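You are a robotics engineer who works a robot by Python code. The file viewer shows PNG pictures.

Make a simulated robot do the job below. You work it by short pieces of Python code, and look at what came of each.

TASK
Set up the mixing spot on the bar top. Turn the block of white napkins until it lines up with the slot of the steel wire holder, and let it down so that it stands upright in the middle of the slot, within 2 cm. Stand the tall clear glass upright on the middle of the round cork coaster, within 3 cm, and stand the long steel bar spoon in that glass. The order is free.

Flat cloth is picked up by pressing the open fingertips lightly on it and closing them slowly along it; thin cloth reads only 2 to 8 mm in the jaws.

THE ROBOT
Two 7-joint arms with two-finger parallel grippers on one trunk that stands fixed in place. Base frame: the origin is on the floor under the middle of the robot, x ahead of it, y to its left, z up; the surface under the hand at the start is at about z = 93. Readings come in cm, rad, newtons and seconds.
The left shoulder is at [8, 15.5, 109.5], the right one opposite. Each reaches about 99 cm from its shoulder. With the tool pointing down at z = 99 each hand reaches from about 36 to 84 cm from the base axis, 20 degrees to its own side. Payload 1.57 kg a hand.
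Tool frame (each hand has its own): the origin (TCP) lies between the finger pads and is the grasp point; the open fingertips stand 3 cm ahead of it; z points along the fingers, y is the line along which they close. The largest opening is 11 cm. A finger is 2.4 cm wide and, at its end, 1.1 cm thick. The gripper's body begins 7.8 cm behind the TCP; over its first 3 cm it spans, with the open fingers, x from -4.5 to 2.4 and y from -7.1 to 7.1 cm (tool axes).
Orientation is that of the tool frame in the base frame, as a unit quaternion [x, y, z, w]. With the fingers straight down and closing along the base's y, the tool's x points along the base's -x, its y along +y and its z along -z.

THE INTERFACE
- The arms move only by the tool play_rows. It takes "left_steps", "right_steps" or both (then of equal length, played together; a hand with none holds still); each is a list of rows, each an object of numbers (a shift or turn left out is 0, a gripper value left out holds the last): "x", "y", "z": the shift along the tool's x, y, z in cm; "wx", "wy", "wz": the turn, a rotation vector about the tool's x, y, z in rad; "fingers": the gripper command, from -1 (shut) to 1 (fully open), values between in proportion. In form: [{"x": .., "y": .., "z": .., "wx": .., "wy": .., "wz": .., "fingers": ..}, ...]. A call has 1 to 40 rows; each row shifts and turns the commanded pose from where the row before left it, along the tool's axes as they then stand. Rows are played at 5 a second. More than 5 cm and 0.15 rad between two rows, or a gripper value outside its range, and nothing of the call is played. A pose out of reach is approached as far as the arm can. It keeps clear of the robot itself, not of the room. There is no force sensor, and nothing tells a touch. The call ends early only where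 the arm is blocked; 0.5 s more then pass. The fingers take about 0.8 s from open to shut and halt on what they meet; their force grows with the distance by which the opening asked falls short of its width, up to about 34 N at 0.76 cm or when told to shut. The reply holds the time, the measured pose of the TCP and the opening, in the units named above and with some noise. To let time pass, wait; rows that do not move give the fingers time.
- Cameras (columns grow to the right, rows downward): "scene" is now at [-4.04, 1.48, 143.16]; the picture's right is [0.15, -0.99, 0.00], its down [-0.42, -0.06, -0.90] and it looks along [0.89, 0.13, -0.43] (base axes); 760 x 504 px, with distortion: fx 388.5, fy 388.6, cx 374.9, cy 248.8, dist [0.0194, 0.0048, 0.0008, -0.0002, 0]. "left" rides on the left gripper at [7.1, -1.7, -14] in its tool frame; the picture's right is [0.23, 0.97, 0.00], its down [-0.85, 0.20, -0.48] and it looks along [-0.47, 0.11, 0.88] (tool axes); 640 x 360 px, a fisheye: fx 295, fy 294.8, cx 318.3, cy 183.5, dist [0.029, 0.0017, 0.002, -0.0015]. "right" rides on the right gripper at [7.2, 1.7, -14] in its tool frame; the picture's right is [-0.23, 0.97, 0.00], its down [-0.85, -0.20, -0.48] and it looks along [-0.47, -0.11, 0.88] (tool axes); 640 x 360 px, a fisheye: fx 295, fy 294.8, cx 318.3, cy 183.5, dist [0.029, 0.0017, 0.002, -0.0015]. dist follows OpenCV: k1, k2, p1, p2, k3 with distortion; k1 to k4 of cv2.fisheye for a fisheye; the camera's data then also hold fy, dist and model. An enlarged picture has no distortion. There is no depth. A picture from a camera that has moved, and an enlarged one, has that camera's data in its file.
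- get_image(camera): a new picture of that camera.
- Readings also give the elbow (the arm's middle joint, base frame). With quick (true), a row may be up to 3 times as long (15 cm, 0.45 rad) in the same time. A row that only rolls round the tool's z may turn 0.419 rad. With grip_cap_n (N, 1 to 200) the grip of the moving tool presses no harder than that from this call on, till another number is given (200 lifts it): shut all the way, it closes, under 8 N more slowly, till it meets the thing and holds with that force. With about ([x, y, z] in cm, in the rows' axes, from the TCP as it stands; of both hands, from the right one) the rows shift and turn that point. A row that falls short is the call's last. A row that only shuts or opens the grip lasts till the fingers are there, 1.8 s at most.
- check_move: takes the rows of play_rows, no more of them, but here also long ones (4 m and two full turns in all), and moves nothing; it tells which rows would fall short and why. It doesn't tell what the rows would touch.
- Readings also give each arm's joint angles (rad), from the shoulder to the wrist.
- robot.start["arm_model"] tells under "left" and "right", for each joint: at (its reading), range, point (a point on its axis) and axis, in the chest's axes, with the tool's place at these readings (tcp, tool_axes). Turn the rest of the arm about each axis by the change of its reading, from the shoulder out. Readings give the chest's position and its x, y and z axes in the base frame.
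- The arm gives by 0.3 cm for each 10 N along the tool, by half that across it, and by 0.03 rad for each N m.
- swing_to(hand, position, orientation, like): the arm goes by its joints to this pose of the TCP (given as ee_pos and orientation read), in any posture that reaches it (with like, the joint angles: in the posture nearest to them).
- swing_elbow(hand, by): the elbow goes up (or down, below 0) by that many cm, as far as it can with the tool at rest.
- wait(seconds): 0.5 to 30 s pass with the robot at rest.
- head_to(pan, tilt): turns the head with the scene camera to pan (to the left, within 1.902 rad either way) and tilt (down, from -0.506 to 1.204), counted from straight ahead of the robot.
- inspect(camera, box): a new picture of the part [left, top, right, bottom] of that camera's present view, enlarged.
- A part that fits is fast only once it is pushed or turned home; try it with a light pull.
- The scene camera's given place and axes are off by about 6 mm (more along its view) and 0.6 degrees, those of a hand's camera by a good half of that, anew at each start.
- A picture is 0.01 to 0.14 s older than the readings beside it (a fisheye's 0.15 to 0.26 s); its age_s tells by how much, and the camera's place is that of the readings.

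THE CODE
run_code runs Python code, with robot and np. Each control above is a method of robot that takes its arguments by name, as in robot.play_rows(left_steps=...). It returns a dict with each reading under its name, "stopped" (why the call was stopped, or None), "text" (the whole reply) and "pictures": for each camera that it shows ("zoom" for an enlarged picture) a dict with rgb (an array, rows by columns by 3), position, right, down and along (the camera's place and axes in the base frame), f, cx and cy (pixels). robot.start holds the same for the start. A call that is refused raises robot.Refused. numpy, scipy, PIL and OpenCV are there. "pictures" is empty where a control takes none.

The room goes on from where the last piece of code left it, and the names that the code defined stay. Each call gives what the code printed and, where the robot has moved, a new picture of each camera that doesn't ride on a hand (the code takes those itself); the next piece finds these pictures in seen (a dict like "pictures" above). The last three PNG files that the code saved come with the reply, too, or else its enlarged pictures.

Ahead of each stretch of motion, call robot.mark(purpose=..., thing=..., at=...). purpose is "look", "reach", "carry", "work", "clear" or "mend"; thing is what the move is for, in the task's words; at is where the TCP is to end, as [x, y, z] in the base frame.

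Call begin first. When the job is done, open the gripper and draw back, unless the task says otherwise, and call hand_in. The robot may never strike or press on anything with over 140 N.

Request:
begin()

```text
The code runs in /workdir/runs/start0.
clock: 0.0
left_ee_pos: [38.15, 34.34, 134.04]
left_orientation: [0.0, 1.0, 0.0, -0.001]
left_width: 11.01
left_joint angles: [0.312, -0.129, -0.026, 1.459, -0.157, 1.752, -0.372]
left_elbow: [6.68, 21.42, 148.05]
right_ee_pos: [50.2, -10.64, 129.42]
right_orientation: [0.0, 1.0, 0.0, -0.002]
right_width: 11.0
right_joint angles: [-0.271, 0.127, 0.003, 1.421, -0.155, 1.637, 0.267]
right_elbow: [16.26, -19.51, 147.8]
chest position: [8.28, 0.16, 109.5]
chest axes: [[1.0, 0.0004, -0.0023], [-0.0004, 1.0, -0.0004], [0.0023, 0.0004, 1.0]]
head pan, tilt: [0.147, 0.442]
at 0 s; pictures: scene
```

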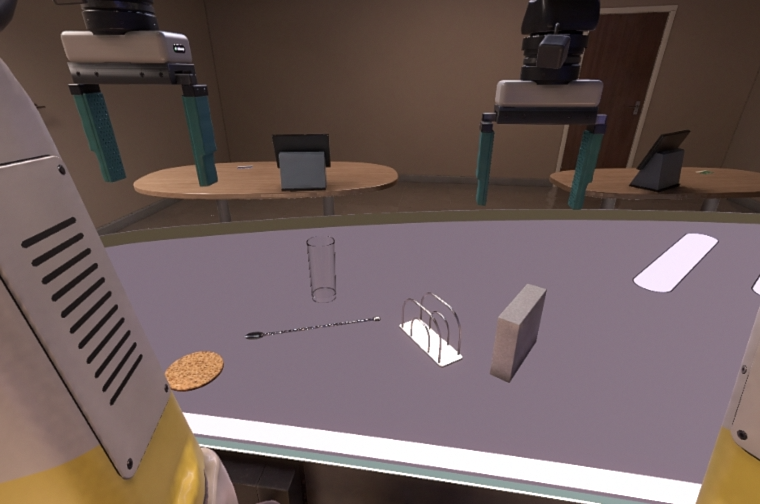

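```python
import cv2, json
from PIL import Image
print(robot.start.keys())
print({k:v for k,v in robot.start['pictures']['scene'].items() if k!='rgb'})
print(robot.start['arm_model'])
def save(p,name):
    Image.fromarray(p['rgb']).save(name)
def meta(p): return {k:v for k,v in p.items() if k!='rgb'}
L0=robot.get_image(camera='left')['pictures']; R0=robot.get_image(camera='right')['pictures']
print(L0.keys(), meta(L0['left']), meta(R0['right']))
save(L0['left'],'l0.png'); save(R0['right'],'r0.png')
z=robot.inspect(camera='scene',box=[380,270,570,396])
print(z['text']); Z1=z['pictures']['zoom']; print(meta(Z1), Z1['rgb'].shape); save(Z1,'z1.png')
```

```text
dict_keys(['stopped', 'text', 'clock', 'left_ee_pos', 'left_orientation', 'left_width', 'left_joint angles', 'left_elbow', 'right_ee_pos', 'right_orientation', 'right_width', 'right_joint angles', 'right_elbow', 'chest position', 'chest axes', 'head pan, tilt', 'pictures', 'arm_model'])
{'position': array([ -4.04,   1.48, 143.16]), 'right': array([ 1.468e-01, -9.892e-01,  1.000e-04]), 'down': array([-0.4242, -0.063 , -0.9034]), 'along': array([ 0.8936,  0.1326, -0.4289]), 'f': 388.5, 'cx': 374.9, 'cy': 248.8, 'fy': 388.6, 'dist': array([ 0.0194,  0.0048,  0.0008, -0.0002,  0.    ]), 'model': 'radial', 'age_s': 0.111}
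{'left': {'at': [0.31276, -0.12846, -0.02688, 1.45979, -0.15638, 1.75301, -0.37193], 'range': [[-2.25147, 2.25147], [-1.46608, 2.05949], [-2.56563, 2.56563], [0.03491, 2.56563], [-2.86234, 2.86234], [-2.00713, 2.00713], [-3.00197, 3.00197]], 'point': [[-0.21, 13.07, -14.77], [-0.25, 15.46, 0.04], [-1.71, 16.85, 11.63], [-1.51, 21.45, 38.97], [7.8, 25.74, 44.76], [29.45, 34.19, 49.13], [29.48, 34.2, 42.13]], 'axis': [[-0.0022, 0.1589, 0.9873], [-0.3073, 0.9394, -0.1519], [0.1241, -0.1187, -0.9851], [-0.3324, 0.9305, -0.154], [-0.9154, -0.3576, -0.1846], [-0.3637, 0.9315, -0.0009], [-0.0036, -0.0004, 1.0]], 'slides': [False, False, False, False, False, False, False], 'tcp': [29.54, 34.21, 24.83], 'tool_axes': [[-1.0, -0.0004, -0.0036], [-0.0004, 1.0, 0.0004], [0.0036, 0.0004, -1.0]]}, 'right': {'at': [-0.27105, 0.12689, 0.00401, 1.42, -0.15516, 1.63642, 0.26738], 'range': [[-2.25147, 2.25147], [-1.46608, 2.05949], [-2.56563, 2.56563], [0.03491, 2.56563], [-2.86234, 2.86234], [-2.00713, 2.00713], [-3.00197, 3.00197]], 'point': [[-0.21, -13.15, -14.78], [-0.25, -15.54, 0.02], [1.16, -17.01, 11.61], [8.13, -19.34, 38.34], [18.74, -17.04, 42.91], [41.49, -10.8, 44.54], [41.52, -10.79, 37.54]], 'axis': [[0.0022, 0.1597, -0.9872], [-0.268, 0.9511, 0.1533], [0.1198, -0.125, 0.9849], [-0.2718, 0.95, 0.1536], [0.962, 0.2641, 0.0691], [-0.2647, 0.9643, -0.0006], [0.0035, 0.0004, -1.0]], 'slides': [False, False, False, False, False, False, False], 'tcp': [41.58, -10.79, 20.24], 'tool_axes': [[-1.0, -0.0004, -0.0036], [-0.0004, 1.0, 0.0004], [0.0035, 0.0004, -1.0]]}}
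dict_keys(['left']) {'position': array([ 31.13,  32.78, 148.12]), 'right': array([-2.283e-01,  9.736e-01, -3.000e-04]), 'down': array([0.8554, 0.2008, 0.4775]), 'along': array([ 0.465 ,  0.1087, -0.8786]), 'f': 295.0, 'cx': 318.3, 'cy': 183.5, 'fy': 294.8, 'dist': array([ 0.029 ,  0.0017,  0.002 , -0.0015]), 'model': 'fisheye', 'age_s': 0.217} {'position': array([ 43.16,  -9.06, 143.4 ]), 'right': array([ 2.262e-01,  9.741e-01, -3.000e-04]), 'down': array([ 0.8557, -0.1985,  0.4779]), 'along': array([ 0.4654, -0.1084, -0.8784]), 'f': 295.0, 'cx': 318.3, 'cy': 183.5, 'fy': 294.8, 'dist': array([ 0.029 ,  0.0017,  0.002 , -0.0015]), 'model': 'fisheye', 'age_s': 0.163}
4.02 times; it has an f, cx and cy of its own
{'position': array([ -4.04,   1.48, 143.16]), 'right': array([ 1.468e-01, -9.892e-01,  1.000e-04]), 'down': array([-0.4242, -0.063 , -0.9034]), 'along': array([ 0.8936,  0.1326, -0.4289]), 'f': 1559.9, 'cx': -20.1, 'cy': -84.4, 'age_s': 0.111} (505, 760, 3)
at 0 s; pictures: l0.png, r0.png, z1.png
```

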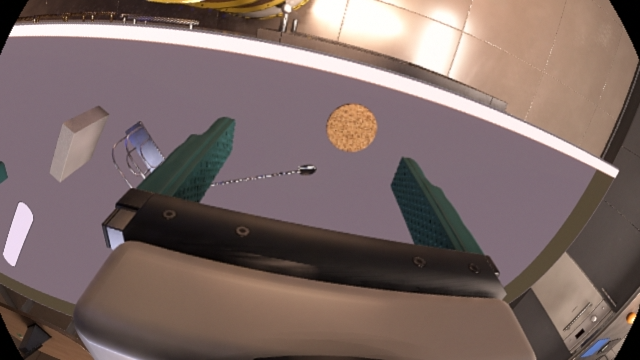

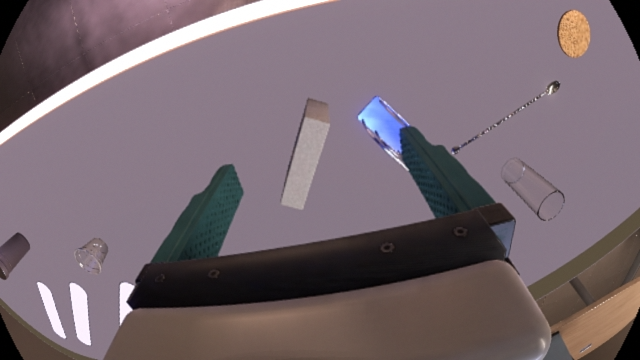

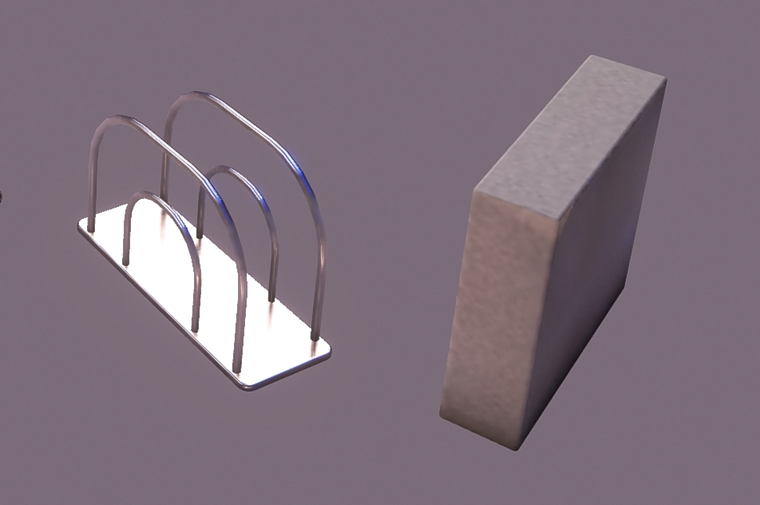

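```python
def zoom(cam,box,name=None):
    z=robot.inspect(camera=cam,box=box)['pictures']['zoom']
    if name: save(z,name)
    return z
Z2=zoom('scene',[235,225,400,345],'z2.png')
Z3=zoom('scene',[150,320,280,405],'z3.png')
Z4=zoom('right',[260,80,440,220],'z4.png')
for z in (Z2,Z3,Z4): print(meta(z), z['rgb'].shape)
```

```text
{'position': array([ -4.04,   1.48, 143.16]), 'right': array([ 1.468e-01, -9.892e-01,  1.000e-04]), 'down': array([-0.4242, -0.063 , -0.9034]), 'along': array([ 0.8936,  0.1326, -0.4289]), 'f': 1635.6, 'cx': 620.8, 'cy': 100.2, 'age_s': 0.111} (505, 760, 3)
{'position': array([ -4.04,   1.48, 143.16]), 'right': array([ 1.468e-01, -9.892e-01,  1.000e-04]), 'down': array([-0.4242, -0.063 , -0.9034]), 'along': array([ 0.8936,  0.1326, -0.4289]), 'f': 2295.2, 'cx': 1317.6, 'cy': -414.8, 'age_s': 0.111} (505, 760, 3)
{'position': array([ 43.16,  -9.06, 143.4 ]), 'right': array([ 2.262e-01,  9.741e-01, -3.000e-04]), 'down': array([ 0.8557, -0.1985,  0.4779]), 'along': array([ 0.4654, -0.1084, -0.8784]), 'f': 967.9, 'cx': 200.9, 'cy': 443.1, 'age_s': 0.163} (640, 640, 3)
at 0 s; pictures: z2.png, z3.png, z4.png
```

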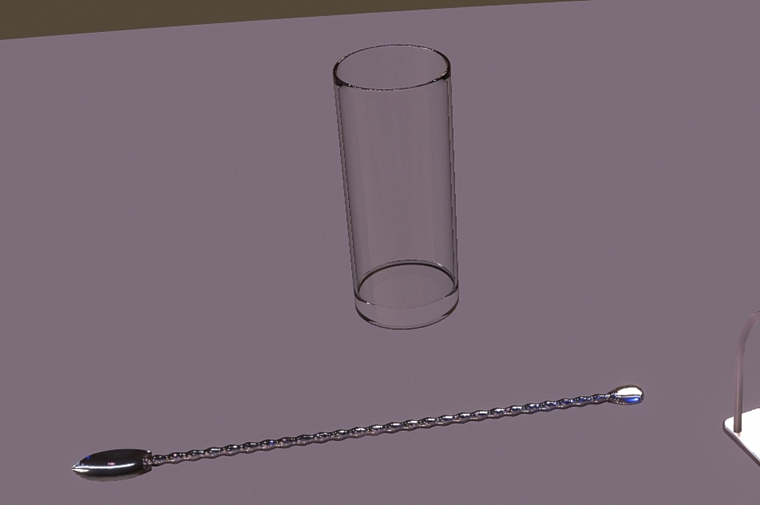

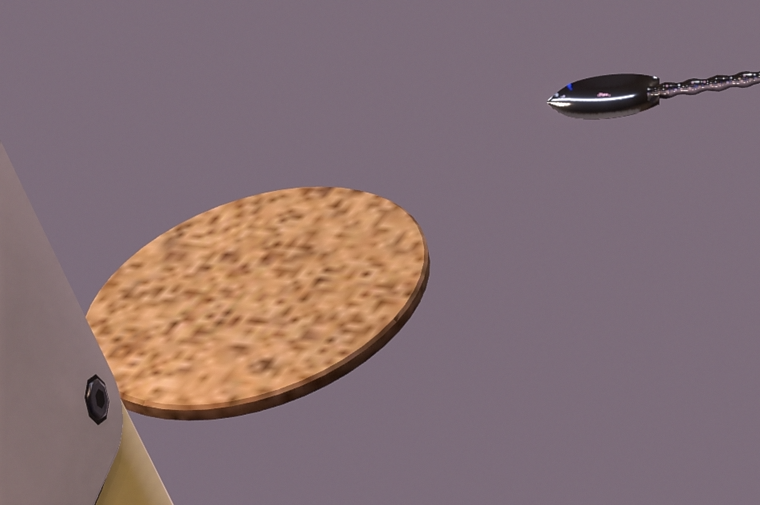

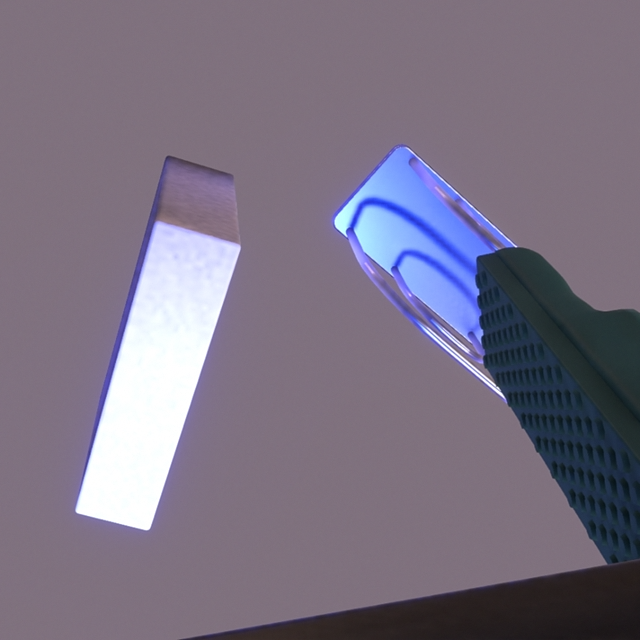

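```python
Z5=zoom('right',[440,60,600,230],'z5.png')
Z6=zoom('left',[200,90,390,200],'z6.png')
Z7=zoom('left',[35,90,185,200],'z7.png')
for z in (Z5,Z6,Z7): print(meta(z), z['rgb'].shape)
```

```text
{'position': array([ 43.16,  -9.06, 143.4 ]), 'right': array([ 2.262e-01,  9.741e-01, -3.000e-04]), 'down': array([ 0.8557, -0.1985,  0.4779]), 'along': array([ 0.4654, -0.1084, -0.8784]), 'f': 626.3, 'cx': -274.4, 'cy': 450.2, 'age_s': 0.163} (640, 640, 3)
{'position': array([ 31.13,  32.78, 148.12]), 'right': array([-2.283e-01,  9.736e-01, -3.000e-04]), 'down': array([0.8554, 0.2008, 0.4775]), 'along': array([ 0.465 ,  0.1087, -0.8786]), 'f': 925.4, 'cx': 403.4, 'cy': 452.1, 'age_s': 0.217} (640, 640, 3)
{'position': array([ 31.13,  32.78, 148.12]), 'right': array([-2.283e-01,  9.736e-01, -3.000e-04]), 'down': array([0.8554, 0.2008, 0.4775]), 'along': array([ 0.465 ,  0.1087, -0.8786]), 'f': 681.8, 'cx': 968.8, 'cy': 453.0, 'age_s': 0.217} (640, 640, 3)
at 0 s; pictures: z5.png, z6.png, z7.png
```

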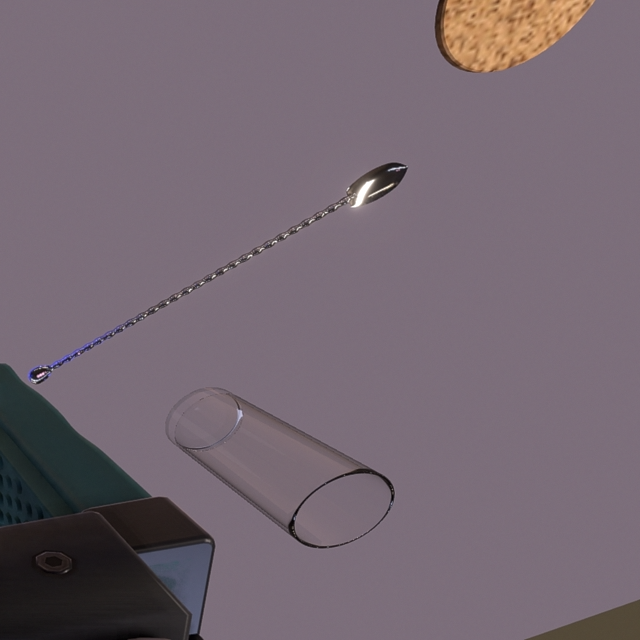

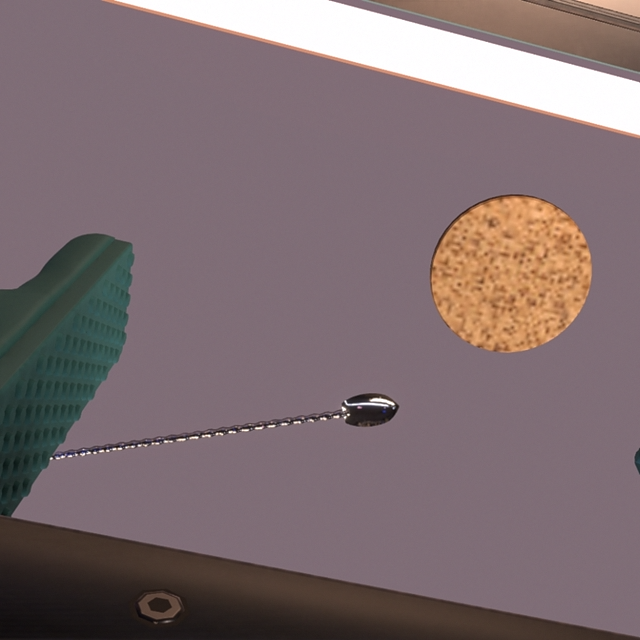

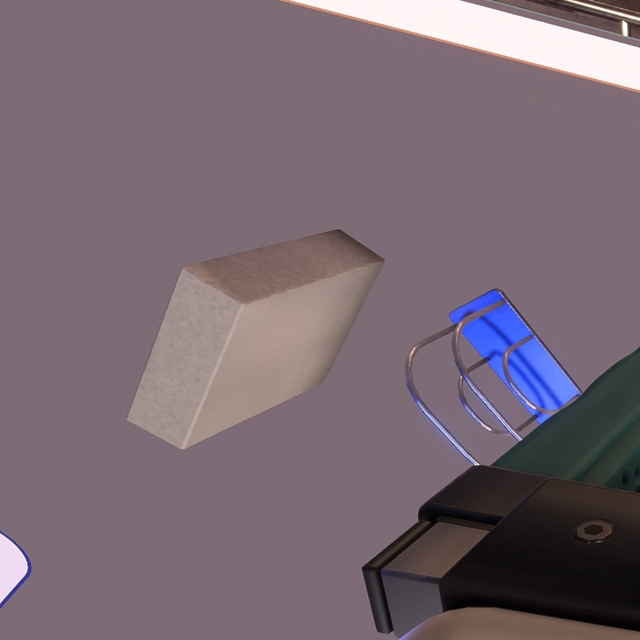

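```python
np.set_printoptions(precision=2,suppress=True)
def ray(p,u,v):
    if 'dist' in p:
        K=np.array([[p['f'],0,p['cx']],[0,p['fy'],p['cy']],[0,0,1]])
        pt=np.array([[[u,v]]],float)
        if p['model']=='fisheye': x,y=cv2.fisheye.undistortPoints(pt,K,np.array(p['dist']))[0,0]
        else: x,y=cv2.undistortPoints(pt,K,np.array(p['dist']))[0,0]
    else:
        x=(u-p['cx'])/p['f']; y=(v-p['cy'])/p['f']
    d=p['along']+x*p['right']+y*p['down']
    return np.array(p['position']),d/np.linalg.norm(d)
def onz(p,u,v,z):
    o,d=ray(p,u,v); return o+d*(z-o[2])/d[2]
def tri(*obs):
    A=np.zeros((3,3));b=np.zeros(3);rs=[ray(*o) for o in obs]
    for o,d in rs:
        M=np.eye(3)-np.outer(d,d);A+=M;b+=M@o
    X=np.linalg.solve(A,b)
    return X,np.array([np.linalg.norm(np.cross(X-o,d)) for o,d in rs])
def proj(p,X):
    X=np.atleast_2d(X)-p['position']
    c=np.stack([X@p['right'],X@p['down'],X@p['along']],1)
    if 'dist' in p:
        K=np.array([[p['f'],0,p['cx']],[0,p['fy'],p['cy']],[0,0,1]])
        if p['model']=='fisheye': return cv2.fisheye.projectPoints(c[:,None,:],np.zeros(3),np.zeros(3),K,np.array(p['dist']))[0][:,0]
        return cv2.projectPoints(c,np.zeros(3),np.zeros(3),K,np.array(p['dist']))[0][:,0]
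    return np.stack([p['cx']+p['f']*c[:,0]/c[:,2],p['cy']+p['f']*c[:,1]/c[:,2]],1)
print('block')
print('top near +y',tri((Z1,475,190),(Z4,241,245),(Z7,243,304)))
print('top near -y',tri((Z1,559,220),(Z4,156,220),(Z7,183,267)))
print('top far -y',tri((Z1,667,78),(Z4,75,513),(Z7,127,421)))
print('top far +y',tri((Z1,591,55),(Z4,151,530),(Z7,184,449)))
print('bot near +y',tri((Z1,440,415),(Z4,233,175),(Z7,385,261)))
print('bot near -y',tri((Z1,517,451),(Z4,167,156),(Z7,339,229)))
print('spoon tip',tri((Z2,73,467),(Z5,407,166),(Z6,399,408)))
print('spoon neck',tri((Z2,151,460),(Z5,351,198),(Z6,343,413)))
print('spoon knob',tri((Z2,629,395),(Z5,39,375)))
print('glass top',tri((Z2,392,67),(Z5,342,508)))
print('glass bot',tri((Z2,407,302),(Z5,202,418)))
print('coaster',onz(Z6,511,273,93.5), tri((Z3,257,298),(Z6,511,273),(R0['right'],574,33)))
print('holder -y near',tri((Z1,331,348),(Z4,332,223),(Z7,448,314)))
print('holder +y near',tri((Z1,246,388),(Z4,405,144),(Z7,499,288)))
```

```text
block
top near +y (array([ 54.88, -10.97, 103.57]), array([0.69, 0.93, 0.29]))
top near -y (array([ 53.12, -14.17, 103.51]), array([0.66, 0.88, 0.27]))
top far -y (array([ 66.35, -21.71, 103.27]), array([0.67, 0.92, 0.33]))
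top far +y (array([ 67.96, -18.34, 103.39]), array([0.75, 1.01, 0.31]))
bot near +y (array([ 54.92, -11.03,  90.87]), array([0.75, 1.  , 0.32]))
bot near -y (array([ 53.12, -14.25,  90.79]), array([0.73, 1.03, 0.37]))
spoon tip (array([57.86, 38.87, 91.76]), array([0.73, 0.91, 0.21]))
spoon neck (array([59.22, 35.33, 91.64]), array([0.78, 1.05, 0.3 ]))
spoon knob (array([69.62, 12.72, 90.48]), array([0.95, 0.95]))
glass top (array([ 76.55,  26.82, 106.3 ]), array([0.8, 0.8]))
glass bot (array([77.21, 27.29, 90.57]), array([1.04, 1.04]))
coaster [46.48 43.08 93.5 ] (array([47.3 , 43.73, 91.42]), array([0.61, 0.33, 0.91]))
holder -y near (array([58.42, -6.25, 91.3 ]), array([0.69, 1.02, 0.38]))
holder +y near (array([55.16, -1.96, 91.15]), array([0.82, 1.13, 0.35]))
at 0 s; pictures: none, as the robot has not moved
```

```python
from scipy.spatial.transform import Rotation as Rot
ZF1=zoom('scene',[465,130,615,230]); ZF2=zoom('scene',[85,110,235,210])
st=robot.start
def pose(r,h): return np.array(r[h+'_ee_pos']), Rot.from_quat(r[h+'_orientation']).as_matrix()
def draw(p,pts,name,col=(0,255,0),r=3,lines=None):
    im=p['rgb'].copy()
    uv=proj(p,np.array(pts))
    for u,v in uv: cv2.circle(im,(int(round(u)),int(round(v))),r,col,1)
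    if lines:
        for a,b in lines: cv2.line(im,tuple(int(round(t)) for t in uv[a]),tuple(int(round(t)) for t in uv[b]),col,1)
    Image.fromarray(im).save(name); return uv
for h,Z,n in (('right',ZF1,'f1.png'),('left',ZF2,'f2.png')):
    P,Rm=pose(st,h)
    pts=[P+Rm@np.array([x,y,3]) for x in(-1.2,1.2) for y in(-6.6,-5.5,5.5,6.6)]
    print(draw(Z,pts,n))
```

```text
[[515.57 338.15]
 [473.68 336.35]
 [ 66.85 318.84]
 [ 27.33 317.14]
 [542.1  365.45]
 [498.42 363.5 ]
 [ 74.63 344.55]
 [ 33.52 342.71]]
[[644.32 321.99]
 [601.84 320.29]
 [190.95 303.77]
 [151.2  302.17]
 [590.5  348.12]
 [546.19 346.25]
 [118.23 328.17]
 [ 76.89 326.43]]
at 0 s; pictures: f1.png, f2.png
```

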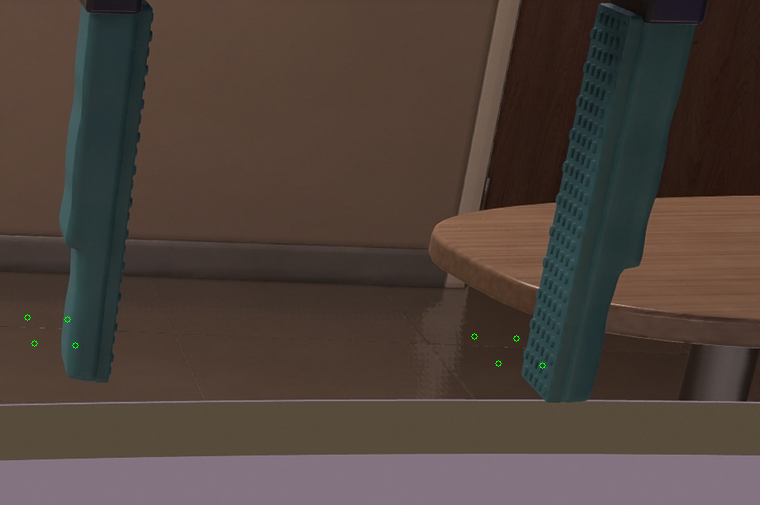

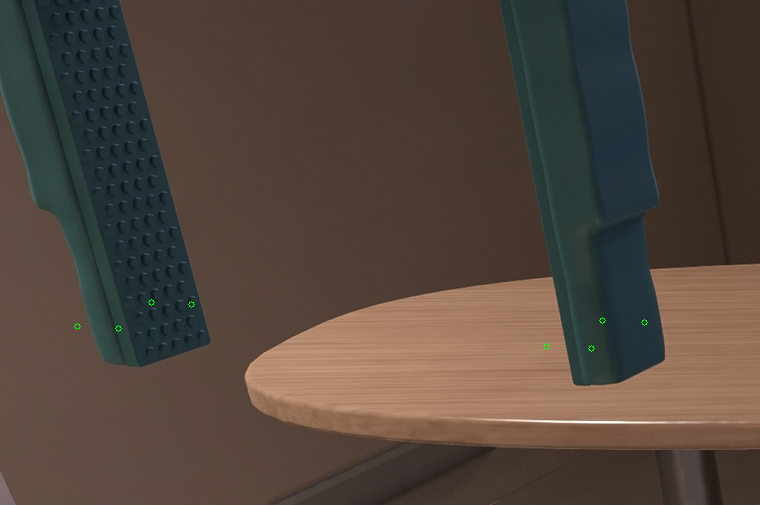

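```python
ZR=zoom('right',[190,60,450,220]); ZL=zoom('left',[185,60,445,220])
for h,Z,n in (('right',ZR,'f1.png'),('left',ZL,'f2.png')):
    P,Rm=pose(st,h)
    pts=[P+Rm@np.array([x,y,3]) for x in(-1.2,1.2) for y in(-5.5,5.5)]
    print(draw(Z,pts,n))
```

```text
[[149.29 440.35]
 [514.68 364.4 ]
 [120.15 369.33]
 [507.43 283.49]]
[[129.7  362.61]
 [493.46 439.22]
 [137.17 281.91]
 [522.5  368.39]]
at 0 s; pictures: f1.png, f2.png
```

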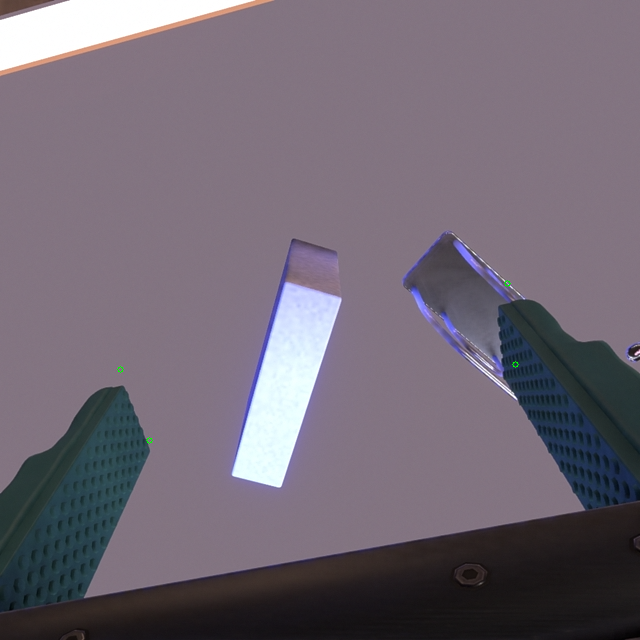

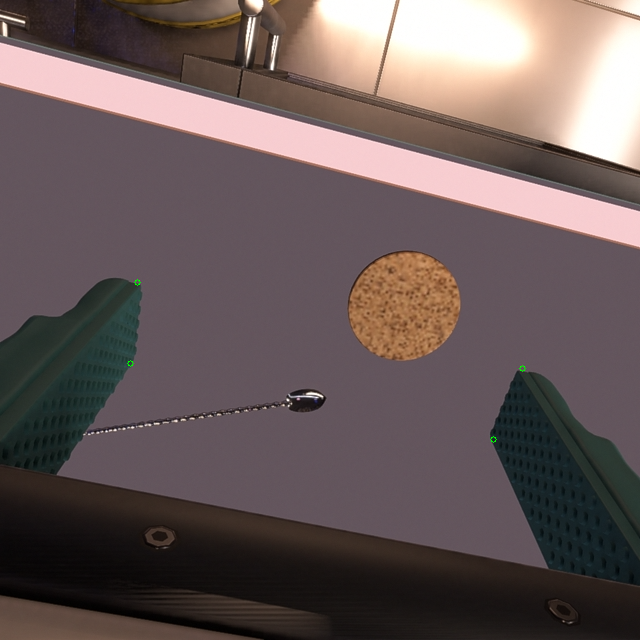

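```python
from scipy.optimize import least_squares
def corr(p,c):
    q=dict(p); M=np.stack([p['right'],p['down'],p['along']],1)
    U,_,Vt=np.linalg.svd(M); M=U@Vt
    q['position']=np.array(p['position'])+M@c[:3]
    M2=M@Rot.from_rotvec(c[3:]).as_matrix()
    q['right'],q['down'],q['along']=M2.T
    return q
CI={'s':0,'l':1,'r':2}
PR,RR=pose(st,'right'); PL,RL=pose(st,'left')
fr=lambda x,y:PR+RR@np.array([x,y,3]); fl=lambda x,y:PL+RL@np.array([x,y,3])
known=[('s',ZF1,546,402,fr(1.2,-5.5),.1),('s',ZF1,522,375,fr(-1.2,-5.5),.1),('s',ZF1,108,382,fr(1.2,5.5),.1),
('s',ZF2,139,367,fl(1.2,5.5),.1),('s',ZF2,210,343,fl(-1.2,5.5),.1),('s',ZF2,575,385,fl(1.2,-5.5),.1),
('r',ZR,122,386,fr(1.2,-5.5),.08),('r',ZR,149,451,fr(-1.2,-5.5),.1),('r',ZR,499,306,fr(1.2,5.5),.08),
('l',ZL,138,282,fl(1.2,-5.5),.08),('l',ZL,522,370,fl(1.2,5.5),.08),('l',ZL,493,438,fl(-1.2,5.5),.1)]
pts={'bt_n+':[('s',Z1,475,190),('r',Z4,241,245),('l',Z7,243,304)],
'bt_n-':[('s',Z1,559,220),('r',Z4,156,220),('l',Z7,183,267)],
'bt_f-':[('s',Z1,667,78),('r',Z4,75,513),('l',Z7,127,421)],
'bt_f+':[('s',Z1,591,55),('r',Z4,151,530),('l',Z7,184,449)],
'bb_n+':[('s',Z1,440,415),('r',Z4,233,175),('l',Z7,385,261)],
'bb_n-':[('s',Z1,517,451),('r',Z4,167,156),('l',Z7,339,229)],
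'sp_tip':[('s',Z2,73,467),('r',Z5,407,166),('l',Z6,399,408)],
'sp_neck':[('s',Z2,151,460),('r',Z5,351,198),('l',Z6,343,413)],
'sp_knob':[('s',Z2,629,395),('r',Z5,39,375)],
'g_top':[('s',Z2,392,67),('r',Z5,342,508)],
'g_bot':[('s',Z2,407,302),('r',Z5,202,418)],
'coaster':[('s',Z3,257,298),('l',Z6,511,273),('r',R0['right'],574,33)],
'h_n-':[('s',Z1,331,348),('r',Z4,332,223),('l',Z7,448,314)],
'h_n+':[('s',Z1,246,388),('r',Z4,405,144),('l',Z7,499,288)]}
def bundle(pts,known,extra=None,sig=0.08):
    names=list(pts)
    X0=np.array([tri(*[o[1:] for o in pts[n]])[0] for n in names])
    def res(x):
        C=x[:18].reshape(3,6); X=x[18:].reshape(-1,3); r=[]
        for i,s in enumerate([(0.6,0.6,0.9,.0105,.0105,.0105),(.35,.35,.5,.006,.006,.006),(.35,.35,.5,.006,.006,.006)]): r+=list(C[i]/np.array(s))
        def rr(c,p,u,v,P,s):
            q=corr(p,C[CI[c]]); o,d=ray(q,u,v); e=np.cross(P-o,d); return list(e/s)
        for c,p,u,v,P,s in known: r+=rr(c,p,u,v,P,s)
        for n,P in zip(names,X):
            for c,p,u,v in pts[n]: r+=rr(c,p,u,v,P,sig*(2 if n[0] in 'gch' else 1))
        D=dict(zip(names,X))
        if extra: r+=extra(D)
        return np.array(r)
    s=least_squares(res,np.r_[np.zeros(18),X0.ravel()])
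    cov=np.linalg.inv(s.jac.T@s.jac); sd=np.sqrt(np.diag(cov))
    return s.x[:18].reshape(3,6),dict(zip(names,s.x[18:].reshape(-1,3))),s,dict(zip(names,sd[18:].reshape(-1,3)))
ex=lambda D:[(D['bb_n+'][2]-D['bb_n-'][2])/.05,(D['bb_n+'][2]-D['g_bot'][2])/.25,(D['coaster'][2]-0.5-D['bb_n+'][2])/.2,(D['bt_n+'][2]-D['bt_f+'][2])/.05]+list((D['bt_n+']-D['bb_n+'])[:2]/.1)
C,D,s,SD=bundle(pts,known,ex)
print(C[:,:3],np.degrees(C[:,3:]),s.cost, np.abs(s.fun).max())
for k in D: print(k,D[k],SD[k])
```

```text
[[-0.42 -0.32  0.84]
 [ 0.03 -0.02 -0.22]
 [ 0.1  -0.32 -0.63]] [[ 0.87 -0.45 -0.02]
 [-0.13 -0.08 -0.19]
 [ 0.34 -0.06 -0.33]] 14.514868917417402 1.5526573765936913
bt_n+ [ 54.14  -9.95 105.32] [0.15 0.09 0.18]
bt_n- [ 52.42 -13.05 105.31] [0.15 0.1  0.18]
bt_f- [ 65.13 -20.18 105.27] [0.22 0.15 0.22]
bt_f+ [ 66.72 -16.96 105.32] [0.21 0.13 0.19]
bb_n+ [54.13 -9.95 93.17] [0.17 0.1  0.24]
bb_n- [ 52.38 -13.05  93.17] [0.18 0.12 0.24]
sp_tip [56.78 38.42 93.94] [0.22 0.15 0.29]
sp_neck [58.14 35.01 93.8 ] [0.22 0.13 0.28]
sp_knob [67.75 12.81 93.31] [0.28 0.12 0.33]
g_top [ 74.89  26.73 108.05] [0.41 0.26 0.34]
g_bot [75.17 26.96 93.2 ] [0.36 0.22 0.33]
coaster [46.51 43.04 93.64] [0.21 0.19 0.28]
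h_n- [57.52 -5.32 93.56] [0.23 0.14 0.32]
h_n+ [54.37 -1.19 93.35] [0.22 0.12 0.31]
at 0 s; pictures: none, as the robot has not moved
```

```python
cs=lambda p:corr(p,C[0]); cl=lambda p:corr(p,C[1]); cr=lambda p:corr(p,C[2])
ZH=zoom('scene',[385,285,480,370],'zh.png'); print(meta(ZH))
z1=cs(Z1)
f={k:onz(z1,*v,93.55) for k,v in dict(Lf=(91,231),Ln=(238,372),Rf=(164,211),Rn=(315,339),lf=(126,264),ln=(196,331),rf=(200,237),rn=(272,301)).items()}
for k in f: print(k,f[k])
ZH2=zoom('left',[95,105,185,195],'zh2.png')
ZS=zoom('scene',[300,295,400,345],'zs.png')
```

```text
{'position': array([ -4.04,   1.48, 143.16]), 'right': array([ 0.15, -0.99,  0.  ]), 'down': array([-0.42, -0.06, -0.9 ]), 'along': array([ 0.89,  0.13, -0.43]), 'f': 2313.8, 'cx': 37.4, 'cy': -215.1, 'age_s': 0.111}
Lf [65.11  6.86 93.55]
Ln [55.2  -0.89 93.55]
Rf [67.5   3.13 93.55]
Rn [58.1  -4.52 93.55]
lf [62.56  4.83 93.55]
ln [57.83  1.13 93.55]
rf [65.44  1.14 93.55]
rn [60.67 -2.53 93.55]
at 0 s; pictures: zh.png, zh2.png, zs.png
```

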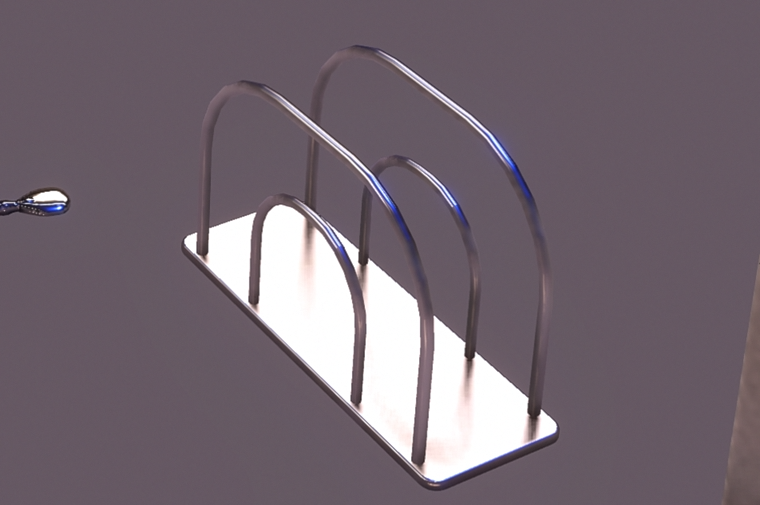

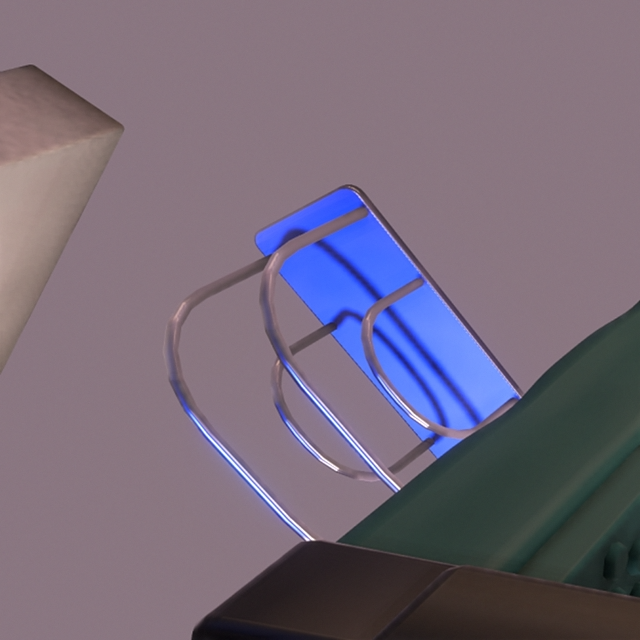

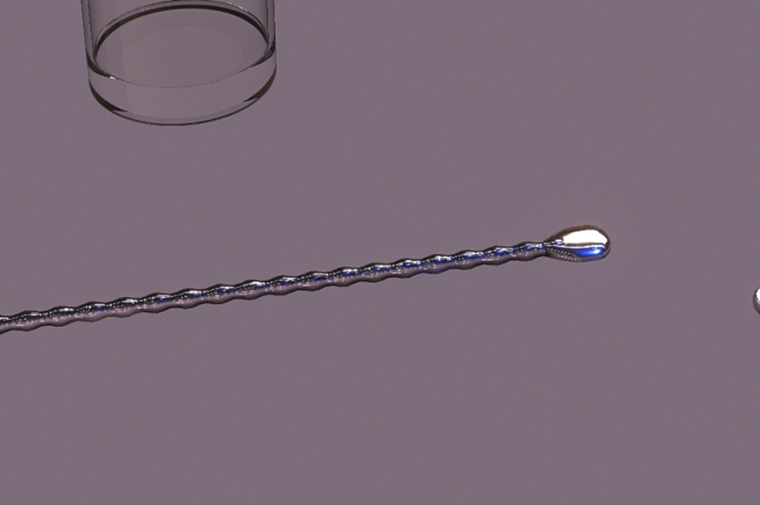

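```python
pts.update({'w_Ln':[('s',ZH,418,460),('l',ZH2,365,211)],'w_ln':[('s',ZH,356,402),('l',ZH2,420,282)],'w_lf':[('s',ZH,254,301),('l',ZH2,516,400)],
 'w_rn':[('s',ZH,470,356),('l',ZH2,335,325)],'w_rf':[('s',ZH,363,262),('l',ZH2,433,441)]})
C,D,s,SD=bundle(pts,known,ex)
print(C[:,:3],np.degrees(C[:,3:]),s.cost, np.abs(s.fun).max())
for k in D: print(k,D[k],SD[k])
zh=cs(ZH)
for zb in (93.5,93.65):
    f={k:onz(zh,*v,zb) for k,v in dict(Lf=(202,252),Ln=(418,460),Rn=(534,413),lf=(254,301),ln=(356,402),rf=(363,262),rn=(470,356)).items()}
    for k in f: print(k,f[k])
    cen=(f['lf']+f['ln']+f['rf']+f['rn'])/4; cen2=(f['Lf']+f['Rn'])/2
    d=f['Lf']-f['Ln']; print(cen,cen2,np.degrees(np.arctan2(d[1],d[0])),np.linalg.norm(d))
    d2=f['rf']-f['Rn']; print(np.degrees(np.arctan2(d2[1],d2[0])), np.linalg.norm(f['Ln']-f['Rn']),np.linalg.norm(f['ln']-f['rn']))
# hoop height
u=d/np.linalg.norm(d); n=np.array([-u[1],u[0],0])
def onplane(p,uu,vv,P,n):
    o,dd=ray(p,uu,vv); return o+dd*((P-o)@n)/(dd@n)
print(onplane(zh,310,125,f['Ln'],n),onplane(zh,440,92,f['Rn'],n))
# glass
z2=cs(Z2)
print(np.linalg.norm(onz(z2,333,72,D['g_top'][2])-onz(z2,451,66,D['g_top'][2])), np.linalg.norm(onz(z2,355,305,93.2)-onz(z2,459,298,93.2)))
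z6=cl(Z6); print(np.linalg.norm(onz(z6,431,273,93.6)-onz(z6,592,273,93.6)))
```

```text
[[-0.44 -0.37  0.84]
 [ 0.03 -0.03 -0.23]
 [ 0.11 -0.32 -0.62]] [[ 0.81 -0.43 -0.02]
 [-0.17 -0.08 -0.18]
 [ 0.32 -0.08 -0.31]] 15.267389960543536 1.592758408589967
bt_n+ [ 54.16  -9.96 105.29] [0.15 0.09 0.18]
bt_n- [ 52.44 -13.06 105.28] [0.15 0.09 0.18]
bt_f- [ 65.15 -20.2  105.24] [0.22 0.15 0.22]
bt_f+ [ 66.75 -16.98 105.29] [0.21 0.12 0.18]
bb_n+ [54.15 -9.97 93.12] [0.17 0.1  0.23]
bb_n- [ 52.4  -13.07  93.12] [0.17 0.11 0.23]
sp_tip [56.83 38.45 93.87] [0.22 0.15 0.28]
sp_neck [58.19 35.03 93.73] [0.22 0.13 0.27]
sp_knob [67.81 12.82 93.22] [0.27 0.12 0.32]
g_top [ 74.96  26.75 107.98] [0.41 0.25 0.33]
g_bot [75.22 26.97 93.13] [0.36 0.22 0.32]
coaster [46.54 43.06 93.58] [0.21 0.19 0.27]
h_n- [57.54 -5.34 93.51] [0.23 0.14 0.31]
h_n+ [54.4 -1.2 93.3] [0.22 0.12 0.3 ]
w_Ln [55.34 -0.82 93.43] [0.2  0.11 0.26]
w_ln [57.95  1.17 93.38] [0.21 0.1  0.26]
w_lf [62.58  4.86 93.48] [0.23 0.1  0.28]
w_rn [60.8  -2.51 93.41] [0.23 0.12 0.27]
w_rf [65.51  1.18 93.41] [0.25 0.12 0.29]
Lf [65.16  6.87 93.5 ]
Ln [55.29 -0.83 93.5 ]
Rn [58.1  -4.52 93.5 ]
lf [62.6   4.83 93.5 ]
ln [57.78  1.18 93.5 ]
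rf [65.42  1.16 93.5 ]
rn [60.71 -2.52 93.5 ]
[61.63  1.17 93.5 ] [61.63  1.18 93.5 ] 37.94090693212822 12.515406805710626
37.82610797973897 4.643507350757789 4.716191234240209
Lf [64.95  6.85 93.65]
Ln [55.11 -0.82 93.65]
Rn [57.92 -4.5  93.65]
lf [62.4   4.83 93.65]
ln [57.6   1.19 93.65]
rf [65.22  1.17 93.65]
rn [60.52 -2.5  93.65]
[61.43  1.17 93.65] [61.44  1.18 93.65] 37.940906932128286 12.47758078220816
37.826107979738936 4.6294730152455354 4.701937222106377
[ 60.26   3.2  102.35] [ 62.53  -0.91 102.56]
6.316112668992482 5.976304703340527
9.80439632266648
at 0 s; pictures: none, as the robot has not moved
```

```python
from scipy.interpolate import CubicSpline, PchipInterpolator
from scipy.spatial.transform import Slerp
Rdown=np.diag([-1.,1,-1])
def Ry(yaw,pitch=0):  # yaw about base z (deg); pitch lifts the fingers from straight down toward the yaw direction
    return Rot.from_euler('z',yaw,degrees=True).as_matrix()@Rot.from_euler('y',-pitch,degrees=True).as_matrix()@Rdown
cmd={h:pose(st,h) for h in('left','right')}
fing={'left':1.,'right':1.}
last=st
def fw(w): return w/11*2-1
def torows(h,poses,fs=None):
    P,Rm=cmd[h]; rows=[]
    for i,(P2,R2) in enumerate(poses):
        d=Rm.T@(P2-P); w=Rot.from_matrix(Rm.T@R2).as_rotvec()
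        r=dict(x=d[0],y=d[1],z=d[2],wx=w[0],wy=w[1],wz=w[2])
        if fs is not None and fs[i] is not None: r['fingers']=fs[i]
        rows.append({k:float(v) for k,v in r.items()}); P,Rm=P2,R2
    return rows
def ease(t): return 0.5*t+0.5*(3*t*t-2*t**3) if False else (1-np.cos(np.pi*t))/2*0.75+0.25*t
def bez(ctrl,t):
    c=[np.array(x,float) for x in ctrl]
    while len(c)>1: c=[a*(1-t)+b*t for a,b in zip(c[:-1],c[1:])]
    return c[0]
def sample(fn,vmax=3.5,wmax=0.12,nmin=3):
    # fn(t)->(P,R); even pace with eased ends
    ts=np.linspace(0,1,401); ps=[fn(t) for t in ts]
    ds=[max(np.linalg.norm(b[0]-a[0])/vmax,Rot.from_matrix(a[1].T@b[1]).magnitude()/wmax,1e-6) for a,b in zip(ps[:-1],ps[1:])]
    S=np.r_[0,np.cumsum(ds)]; T=S[-1]; ramp=min(2.5,T)
    n=max(nmin,int(np.ceil(T+ramp))); k=np.arange(1,n+1)*(T+ramp)/n
    s=np.where(k<ramp,k*k/(2*ramp),np.where(k>T,T-(T+ramp-k)**2/(2*ramp),k-ramp/2))
    tt=np.interp(s,S,ts); return [fn(t) for t in tt],tt
def sm(t,a=0,b=1):
    t=np.clip((t-a)/(b-a),0,1); return t*t*(3-2*t)
def slerp(Ra,Rb,t): return Ra@Rot.from_rotvec(Rot.from_matrix(Ra.T@Rb).as_rotvec()*t).as_matrix()
def curve(h,ctrl,R1=None,rot=(0,1),**kw):
    P0,Ra=cmd[h]; R1=Ra if R1 is None else R1
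    return sample(lambda t:(bez([P0]+list(ctrl),t),slerp(Ra,R1,sm(t,*rot))),**kw)
def check(h,poses):
    return robot.check_move(**{h+'_steps':torows(h,poses)})['text']
def play(h,poses,fs=None,**kw):
    global last
    rows=torows(h,poses,fs)
    r=robot.play_rows(**{h+'_steps':rows},**kw); last=r
    cmd[h]=poses[-1]
    P,Rm=pose(r,h)
    print(len(rows),'rows; stopped',r['stopped'],'| pos',P,'err',P-cmd[h][0],'rot err deg',np.degrees(Rot.from_matrix(Rm@cmd[h][1].T).as_rotvec()),'width',r[h+'_width'],'t',r['clock'])
    return r
BC=np.mean([D[k] for k in('bt_n+','bt_n-','bt_f+','bt_f-')],0); print(BC)
d=D['bt_f+']+D['bt_f-']-D['bt_n+']-D['bt_n-']; byaw=np.degrees(np.arctan2(d[1],d[0])); print(byaw)
tgt=np.array([BC[0],BC[1],111.5])
poses,tt=curve('right',[[BC[0]-1,BC[1]+.5,122],tgt],Ry(byaw))
print(check('right',poses))
robot.mark(purpose='reach',thing='block of white napkins',at=[float(BC[0]),float(BC[1]),106.0])
r=play('right',poses,[float(1+(fw(7)-1)*sm(t)) for t in tt])
print(r['text'])
R1=robot.get_image(camera='right')['pictures']['right']; save(R1,'r1.png')
ZB=zoom('right',[170,40,470,260],'zb.png')
```

```text
[ 59.62 -15.05 105.28]
-29.219481590894222
every row is in reach
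9 rows; stopped None | pos [ 59.39 -15.07 111.81] err [-0.23 -0.02  0.31] rot err deg [ 0.11 -0.03 -0.22] width 7.0 t 3.5
clock: 3.5
left_ee_pos: [38.17, 34.29, 134.02]
left_orientation: [0.0, 1.0, 0.0, -0.001]
left_width: 11.01
left_joint angles: [0.312, -0.129, -0.026, 1.461, -0.157, 1.754, -0.372]
left_elbow: [6.68, 21.42, 148.05]
right_ee_pos: [59.39, -15.07, 111.81]
right_orientation: [0.254, 0.967, 0.001, 0.0]
right_width: 7.0
right_joint angles: [-0.182, 0.361, -0.124, 1.581, -0.122, 1.21, 0.623]
right_elbow: [25.12, -18.3, 144.43]
right joints allow a turn about the tool's z of: [3.316, -3.84]
chest position: [8.31, 0.15, 109.5]
chest axes: [[1.0, 0.0, -0.0026], [0.0, 1.0, -0.0003], [0.0026, 0.0003, 1.0]]
head pan, tilt: [0.147, 0.442]
at 3 s; pictures: scene, r1.png, zb.png
```

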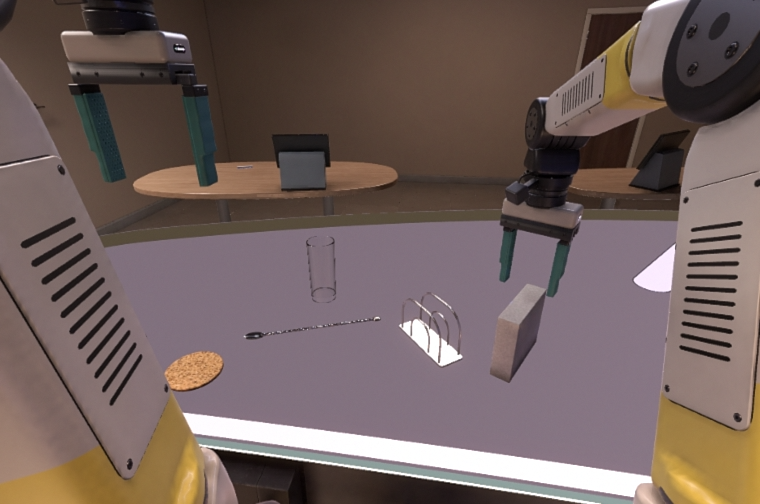

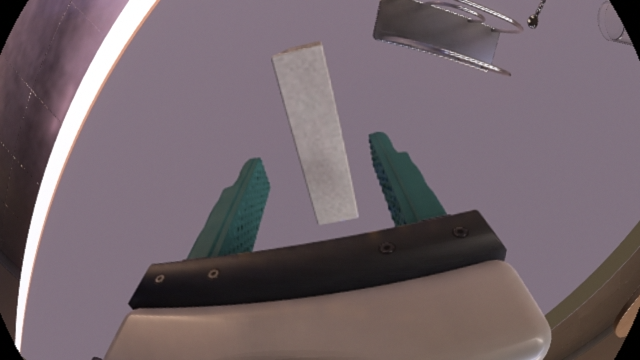

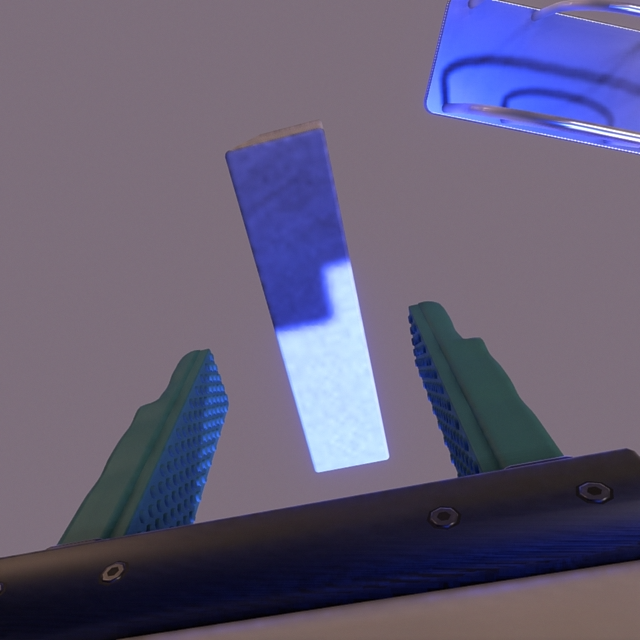

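```python
ZH3=zoom('right',[360,0,560,100],'zh3.png')
print(meta(ZB), meta(R1))
P,Rm=pose(r,'right'); print(P+Rm@np.array([7.2,1.7,-14]))
P,Rm=pose(st,'right'); print(P+Rm@np.array([7.2,1.7,-14]), R0['right']['position'])
zb=cr(ZB)
for k,uv in {'bt_n-':(225,152),'bt_n+':(324,128),'bt_f+':(390,459),'bt_f-':(315,473)}.items(): print(k,onz(zb,*uv,105.28),D[k])
draw(cr(ZH3),[D[k] for k in D if k[0] in 'wh' or k=='sp_knob'],'zh3.png')
```

```text
{'position': array([ 53.91, -10.33, 125.73]), 'right': array([0.68, 0.74, 0.  ]), 'down': array([ 0.64, -0.59,  0.48]), 'along': array([ 0.36, -0.32, -0.88]), 'f': 532.5, 'cx': 315.6, 'cy': 396.3, 'age_s': 0.186} {'position': array([ 53.91, -10.33, 125.73]), 'right': array([0.68, 0.74, 0.  ]), 'down': array([ 0.64, -0.59,  0.48]), 'along': array([ 0.36, -0.32, -0.88]), 'f': 295.0, 'cx': 318.3, 'cy': 183.5, 'fy': 294.8, 'dist': array([ 0.03,  0.  ,  0.  , -0.  ]), 'model': 'fisheye', 'age_s': 0.186}
[ 53.95 -10.08 125.82]
[ 43.06  -8.94 143.45] [ 43.16  -9.06 143.4 ]
bt_n- [ 52.37 -13.18 105.28] [ 52.44 -13.06 105.28]
bt_n+ [ 54.18 -10.06 105.28] [ 54.16  -9.96 105.29]
bt_f+ [ 66.74 -17.13 105.28] [ 66.75 -16.98 105.29]
bt_f- [ 64.95 -20.32 105.28] [ 65.15 -20.2  105.24]
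at 3 s; pictures: zh3.png
```

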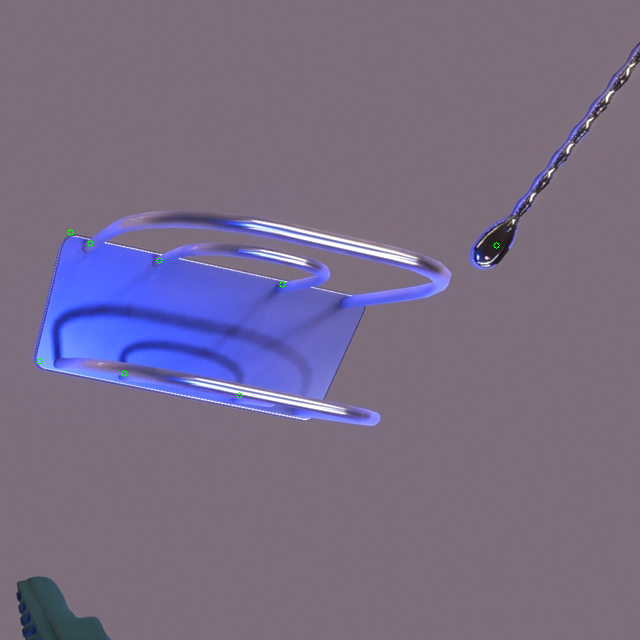

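```python
def sync(h,r=None): cmd[h]=pose(r or last,h)
sync('right')
tgt=np.array([59.57,-15.13,106.0])
poses,tt=curve('right',[tgt],Ry(-29.3),vmax=2.5)
r=play('right',poses)
r=robot.play_rows(right_steps=[{'fingers':-1}],grip_cap_n=20); last=r
print(r['text'])
ZG=zoom('scene',[465,250,600,390],'zg.png')
ZB2=zoom('right',[170,0,470,260],'zb.png')
```

```text
5 rows; stopped None | pos [ 59.68 -15.1  106.66] err [0.11 0.03 0.66] rot err deg [-1.24  0.68 -0.02] width 7.06 t 4.8
clock: 7.9
left_ee_pos: [38.15, 34.36, 134.01]
left_orientation: [0.0, 1.0, -0.001, -0.001]
left_width: 11.01
left_joint angles: [0.312, -0.124, -0.026, 1.457, -0.157, 1.754, -0.368]
left_elbow: [6.88, 21.54, 148.33]
right_ee_pos: [59.71, -14.95, 107.05]
right_orientation: [0.253, 0.968, 0.0, 0.0]
right_width: 0.0
right_joint angles: [-0.171, 0.412, -0.126, 1.649, -0.122, 1.093, 0.621]
right_elbow: [26.93, -18.32, 143.9]
right joints allow a turn about the tool's z of: [3.316, -4.363]
chest position: [8.08, 0.05, 109.37]
chest axes: [[1.0, 0.0001, -0.0011], [-0.0001, 1.0, -0.0008], [0.0011, 0.0008, 1.0]]
head pan, tilt: [0.147, 0.442]
at 8 s; pictures: scene, zg.png, zb.png
```

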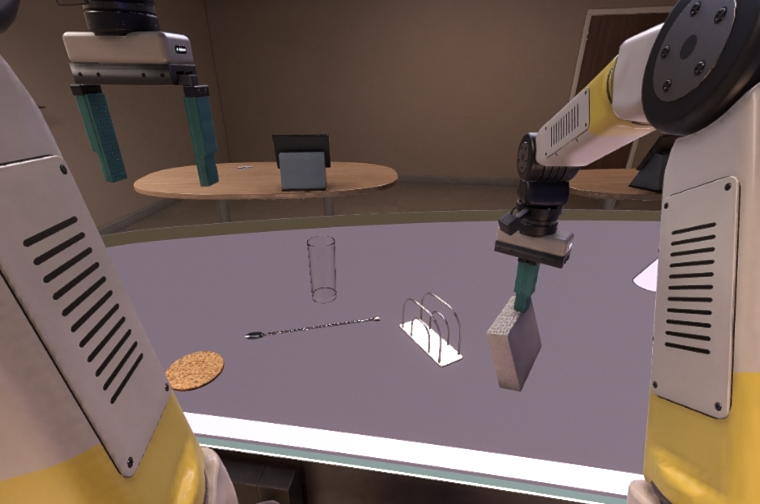

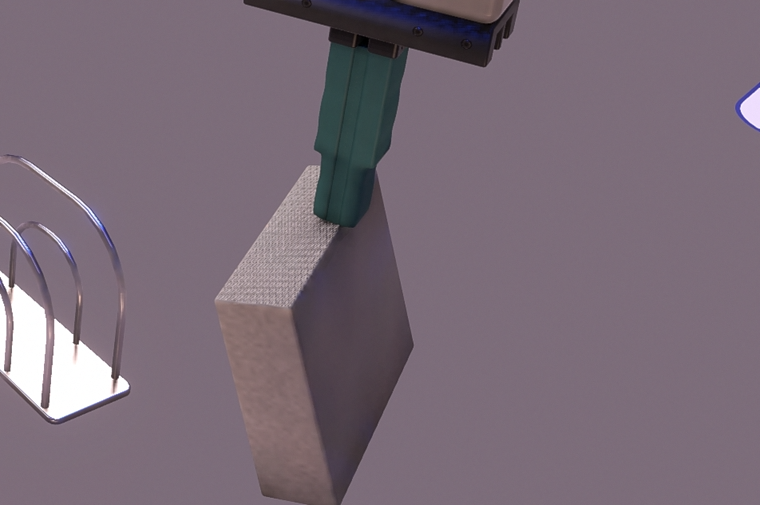

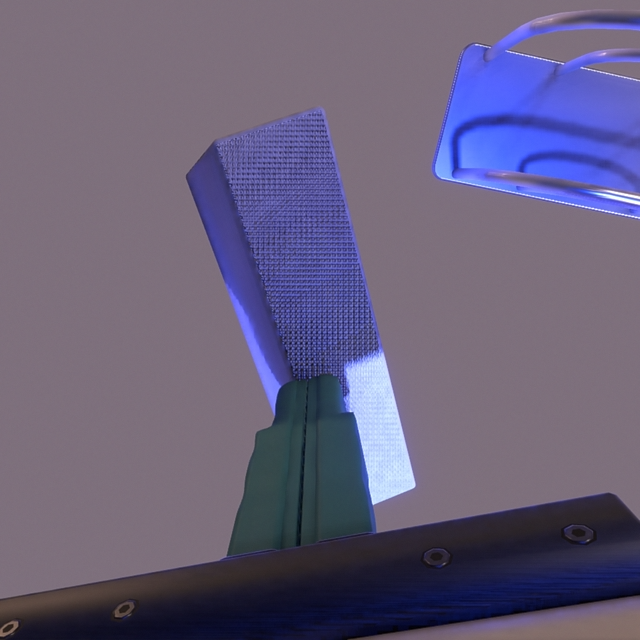

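```python
ZG2=zoom('scene',[450,270,600,400],'zg2.png')
ZG3=zoom('scene',[495,280,555,325],'zg3.png')
ZG4=zoom('left',[30,90,150,200],'zg4.png')
zg=cs(ZG); zb=cr(ZB2)
print('top near +y',tri((zg,216,300),(zb,323,106)))
print('top near -y',tri((zg,291,308),(zb,216,140)))
print('top far +y',tri((zg,309,166),(zb,416,488)))
print('bot near -y',tri((zg,338,508),(zb,186,177)))
print('bot far -y',onz(zg,413,345,93.12), 'bot near +y',onz(zg,262,494,93.12))
P,Rm=pose(last,'right'); print(P+Rm@np.array([0,0,3]), proj(zg,P+Rm@np.array([1.2,0,3])),proj(zb,P+Rm@np.array([1.2,0,3])))
print(meta(ZG),meta(ZB2))
```

```text
top near +y (array([ 52.54,  -8.2 , 103.02]), array([0.1, 0.1]))
top near -y (array([ 51.1, -11.2, 104. ]), array([0.08, 0.08]))
top far +y (array([ 65.56, -14.41, 103.02]), array([0.09, 0.09]))
bot near -y (array([ 49.63, -14.39,  94.03]), array([0.02, 0.02]))
bot far -y [ 63.83 -20.98  93.12] bot near +y [ 51.   -11.22  93.12]
[ 59.71 -14.95 104.05] [[335.62 220.2 ]] [[311.16 384.22]]
{'position': array([ -4.21,   1.55, 143.16]), 'right': array([ 0.15, -0.99,  0.  ]), 'down': array([-0.42, -0.06, -0.9 ]), 'along': array([ 0.89,  0.13, -0.43]), 'f': 1405.4, 'cx': -186.8, 'cy': -3.9, 'age_s': 0.135} {'position': array([ 54.11, -10.12, 120.94]), 'right': array([0.67, 0.74, 0.  ]), 'down': array([ 0.65, -0.59,  0.48]), 'along': array([ 0.35, -0.32, -0.88]), 'f': 502.5, 'cx': 315.4, 'cy': 443.5, 'age_s': 0.187}
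at 8 s; pictures: zg2.png, zg3.png, zg4.png
```

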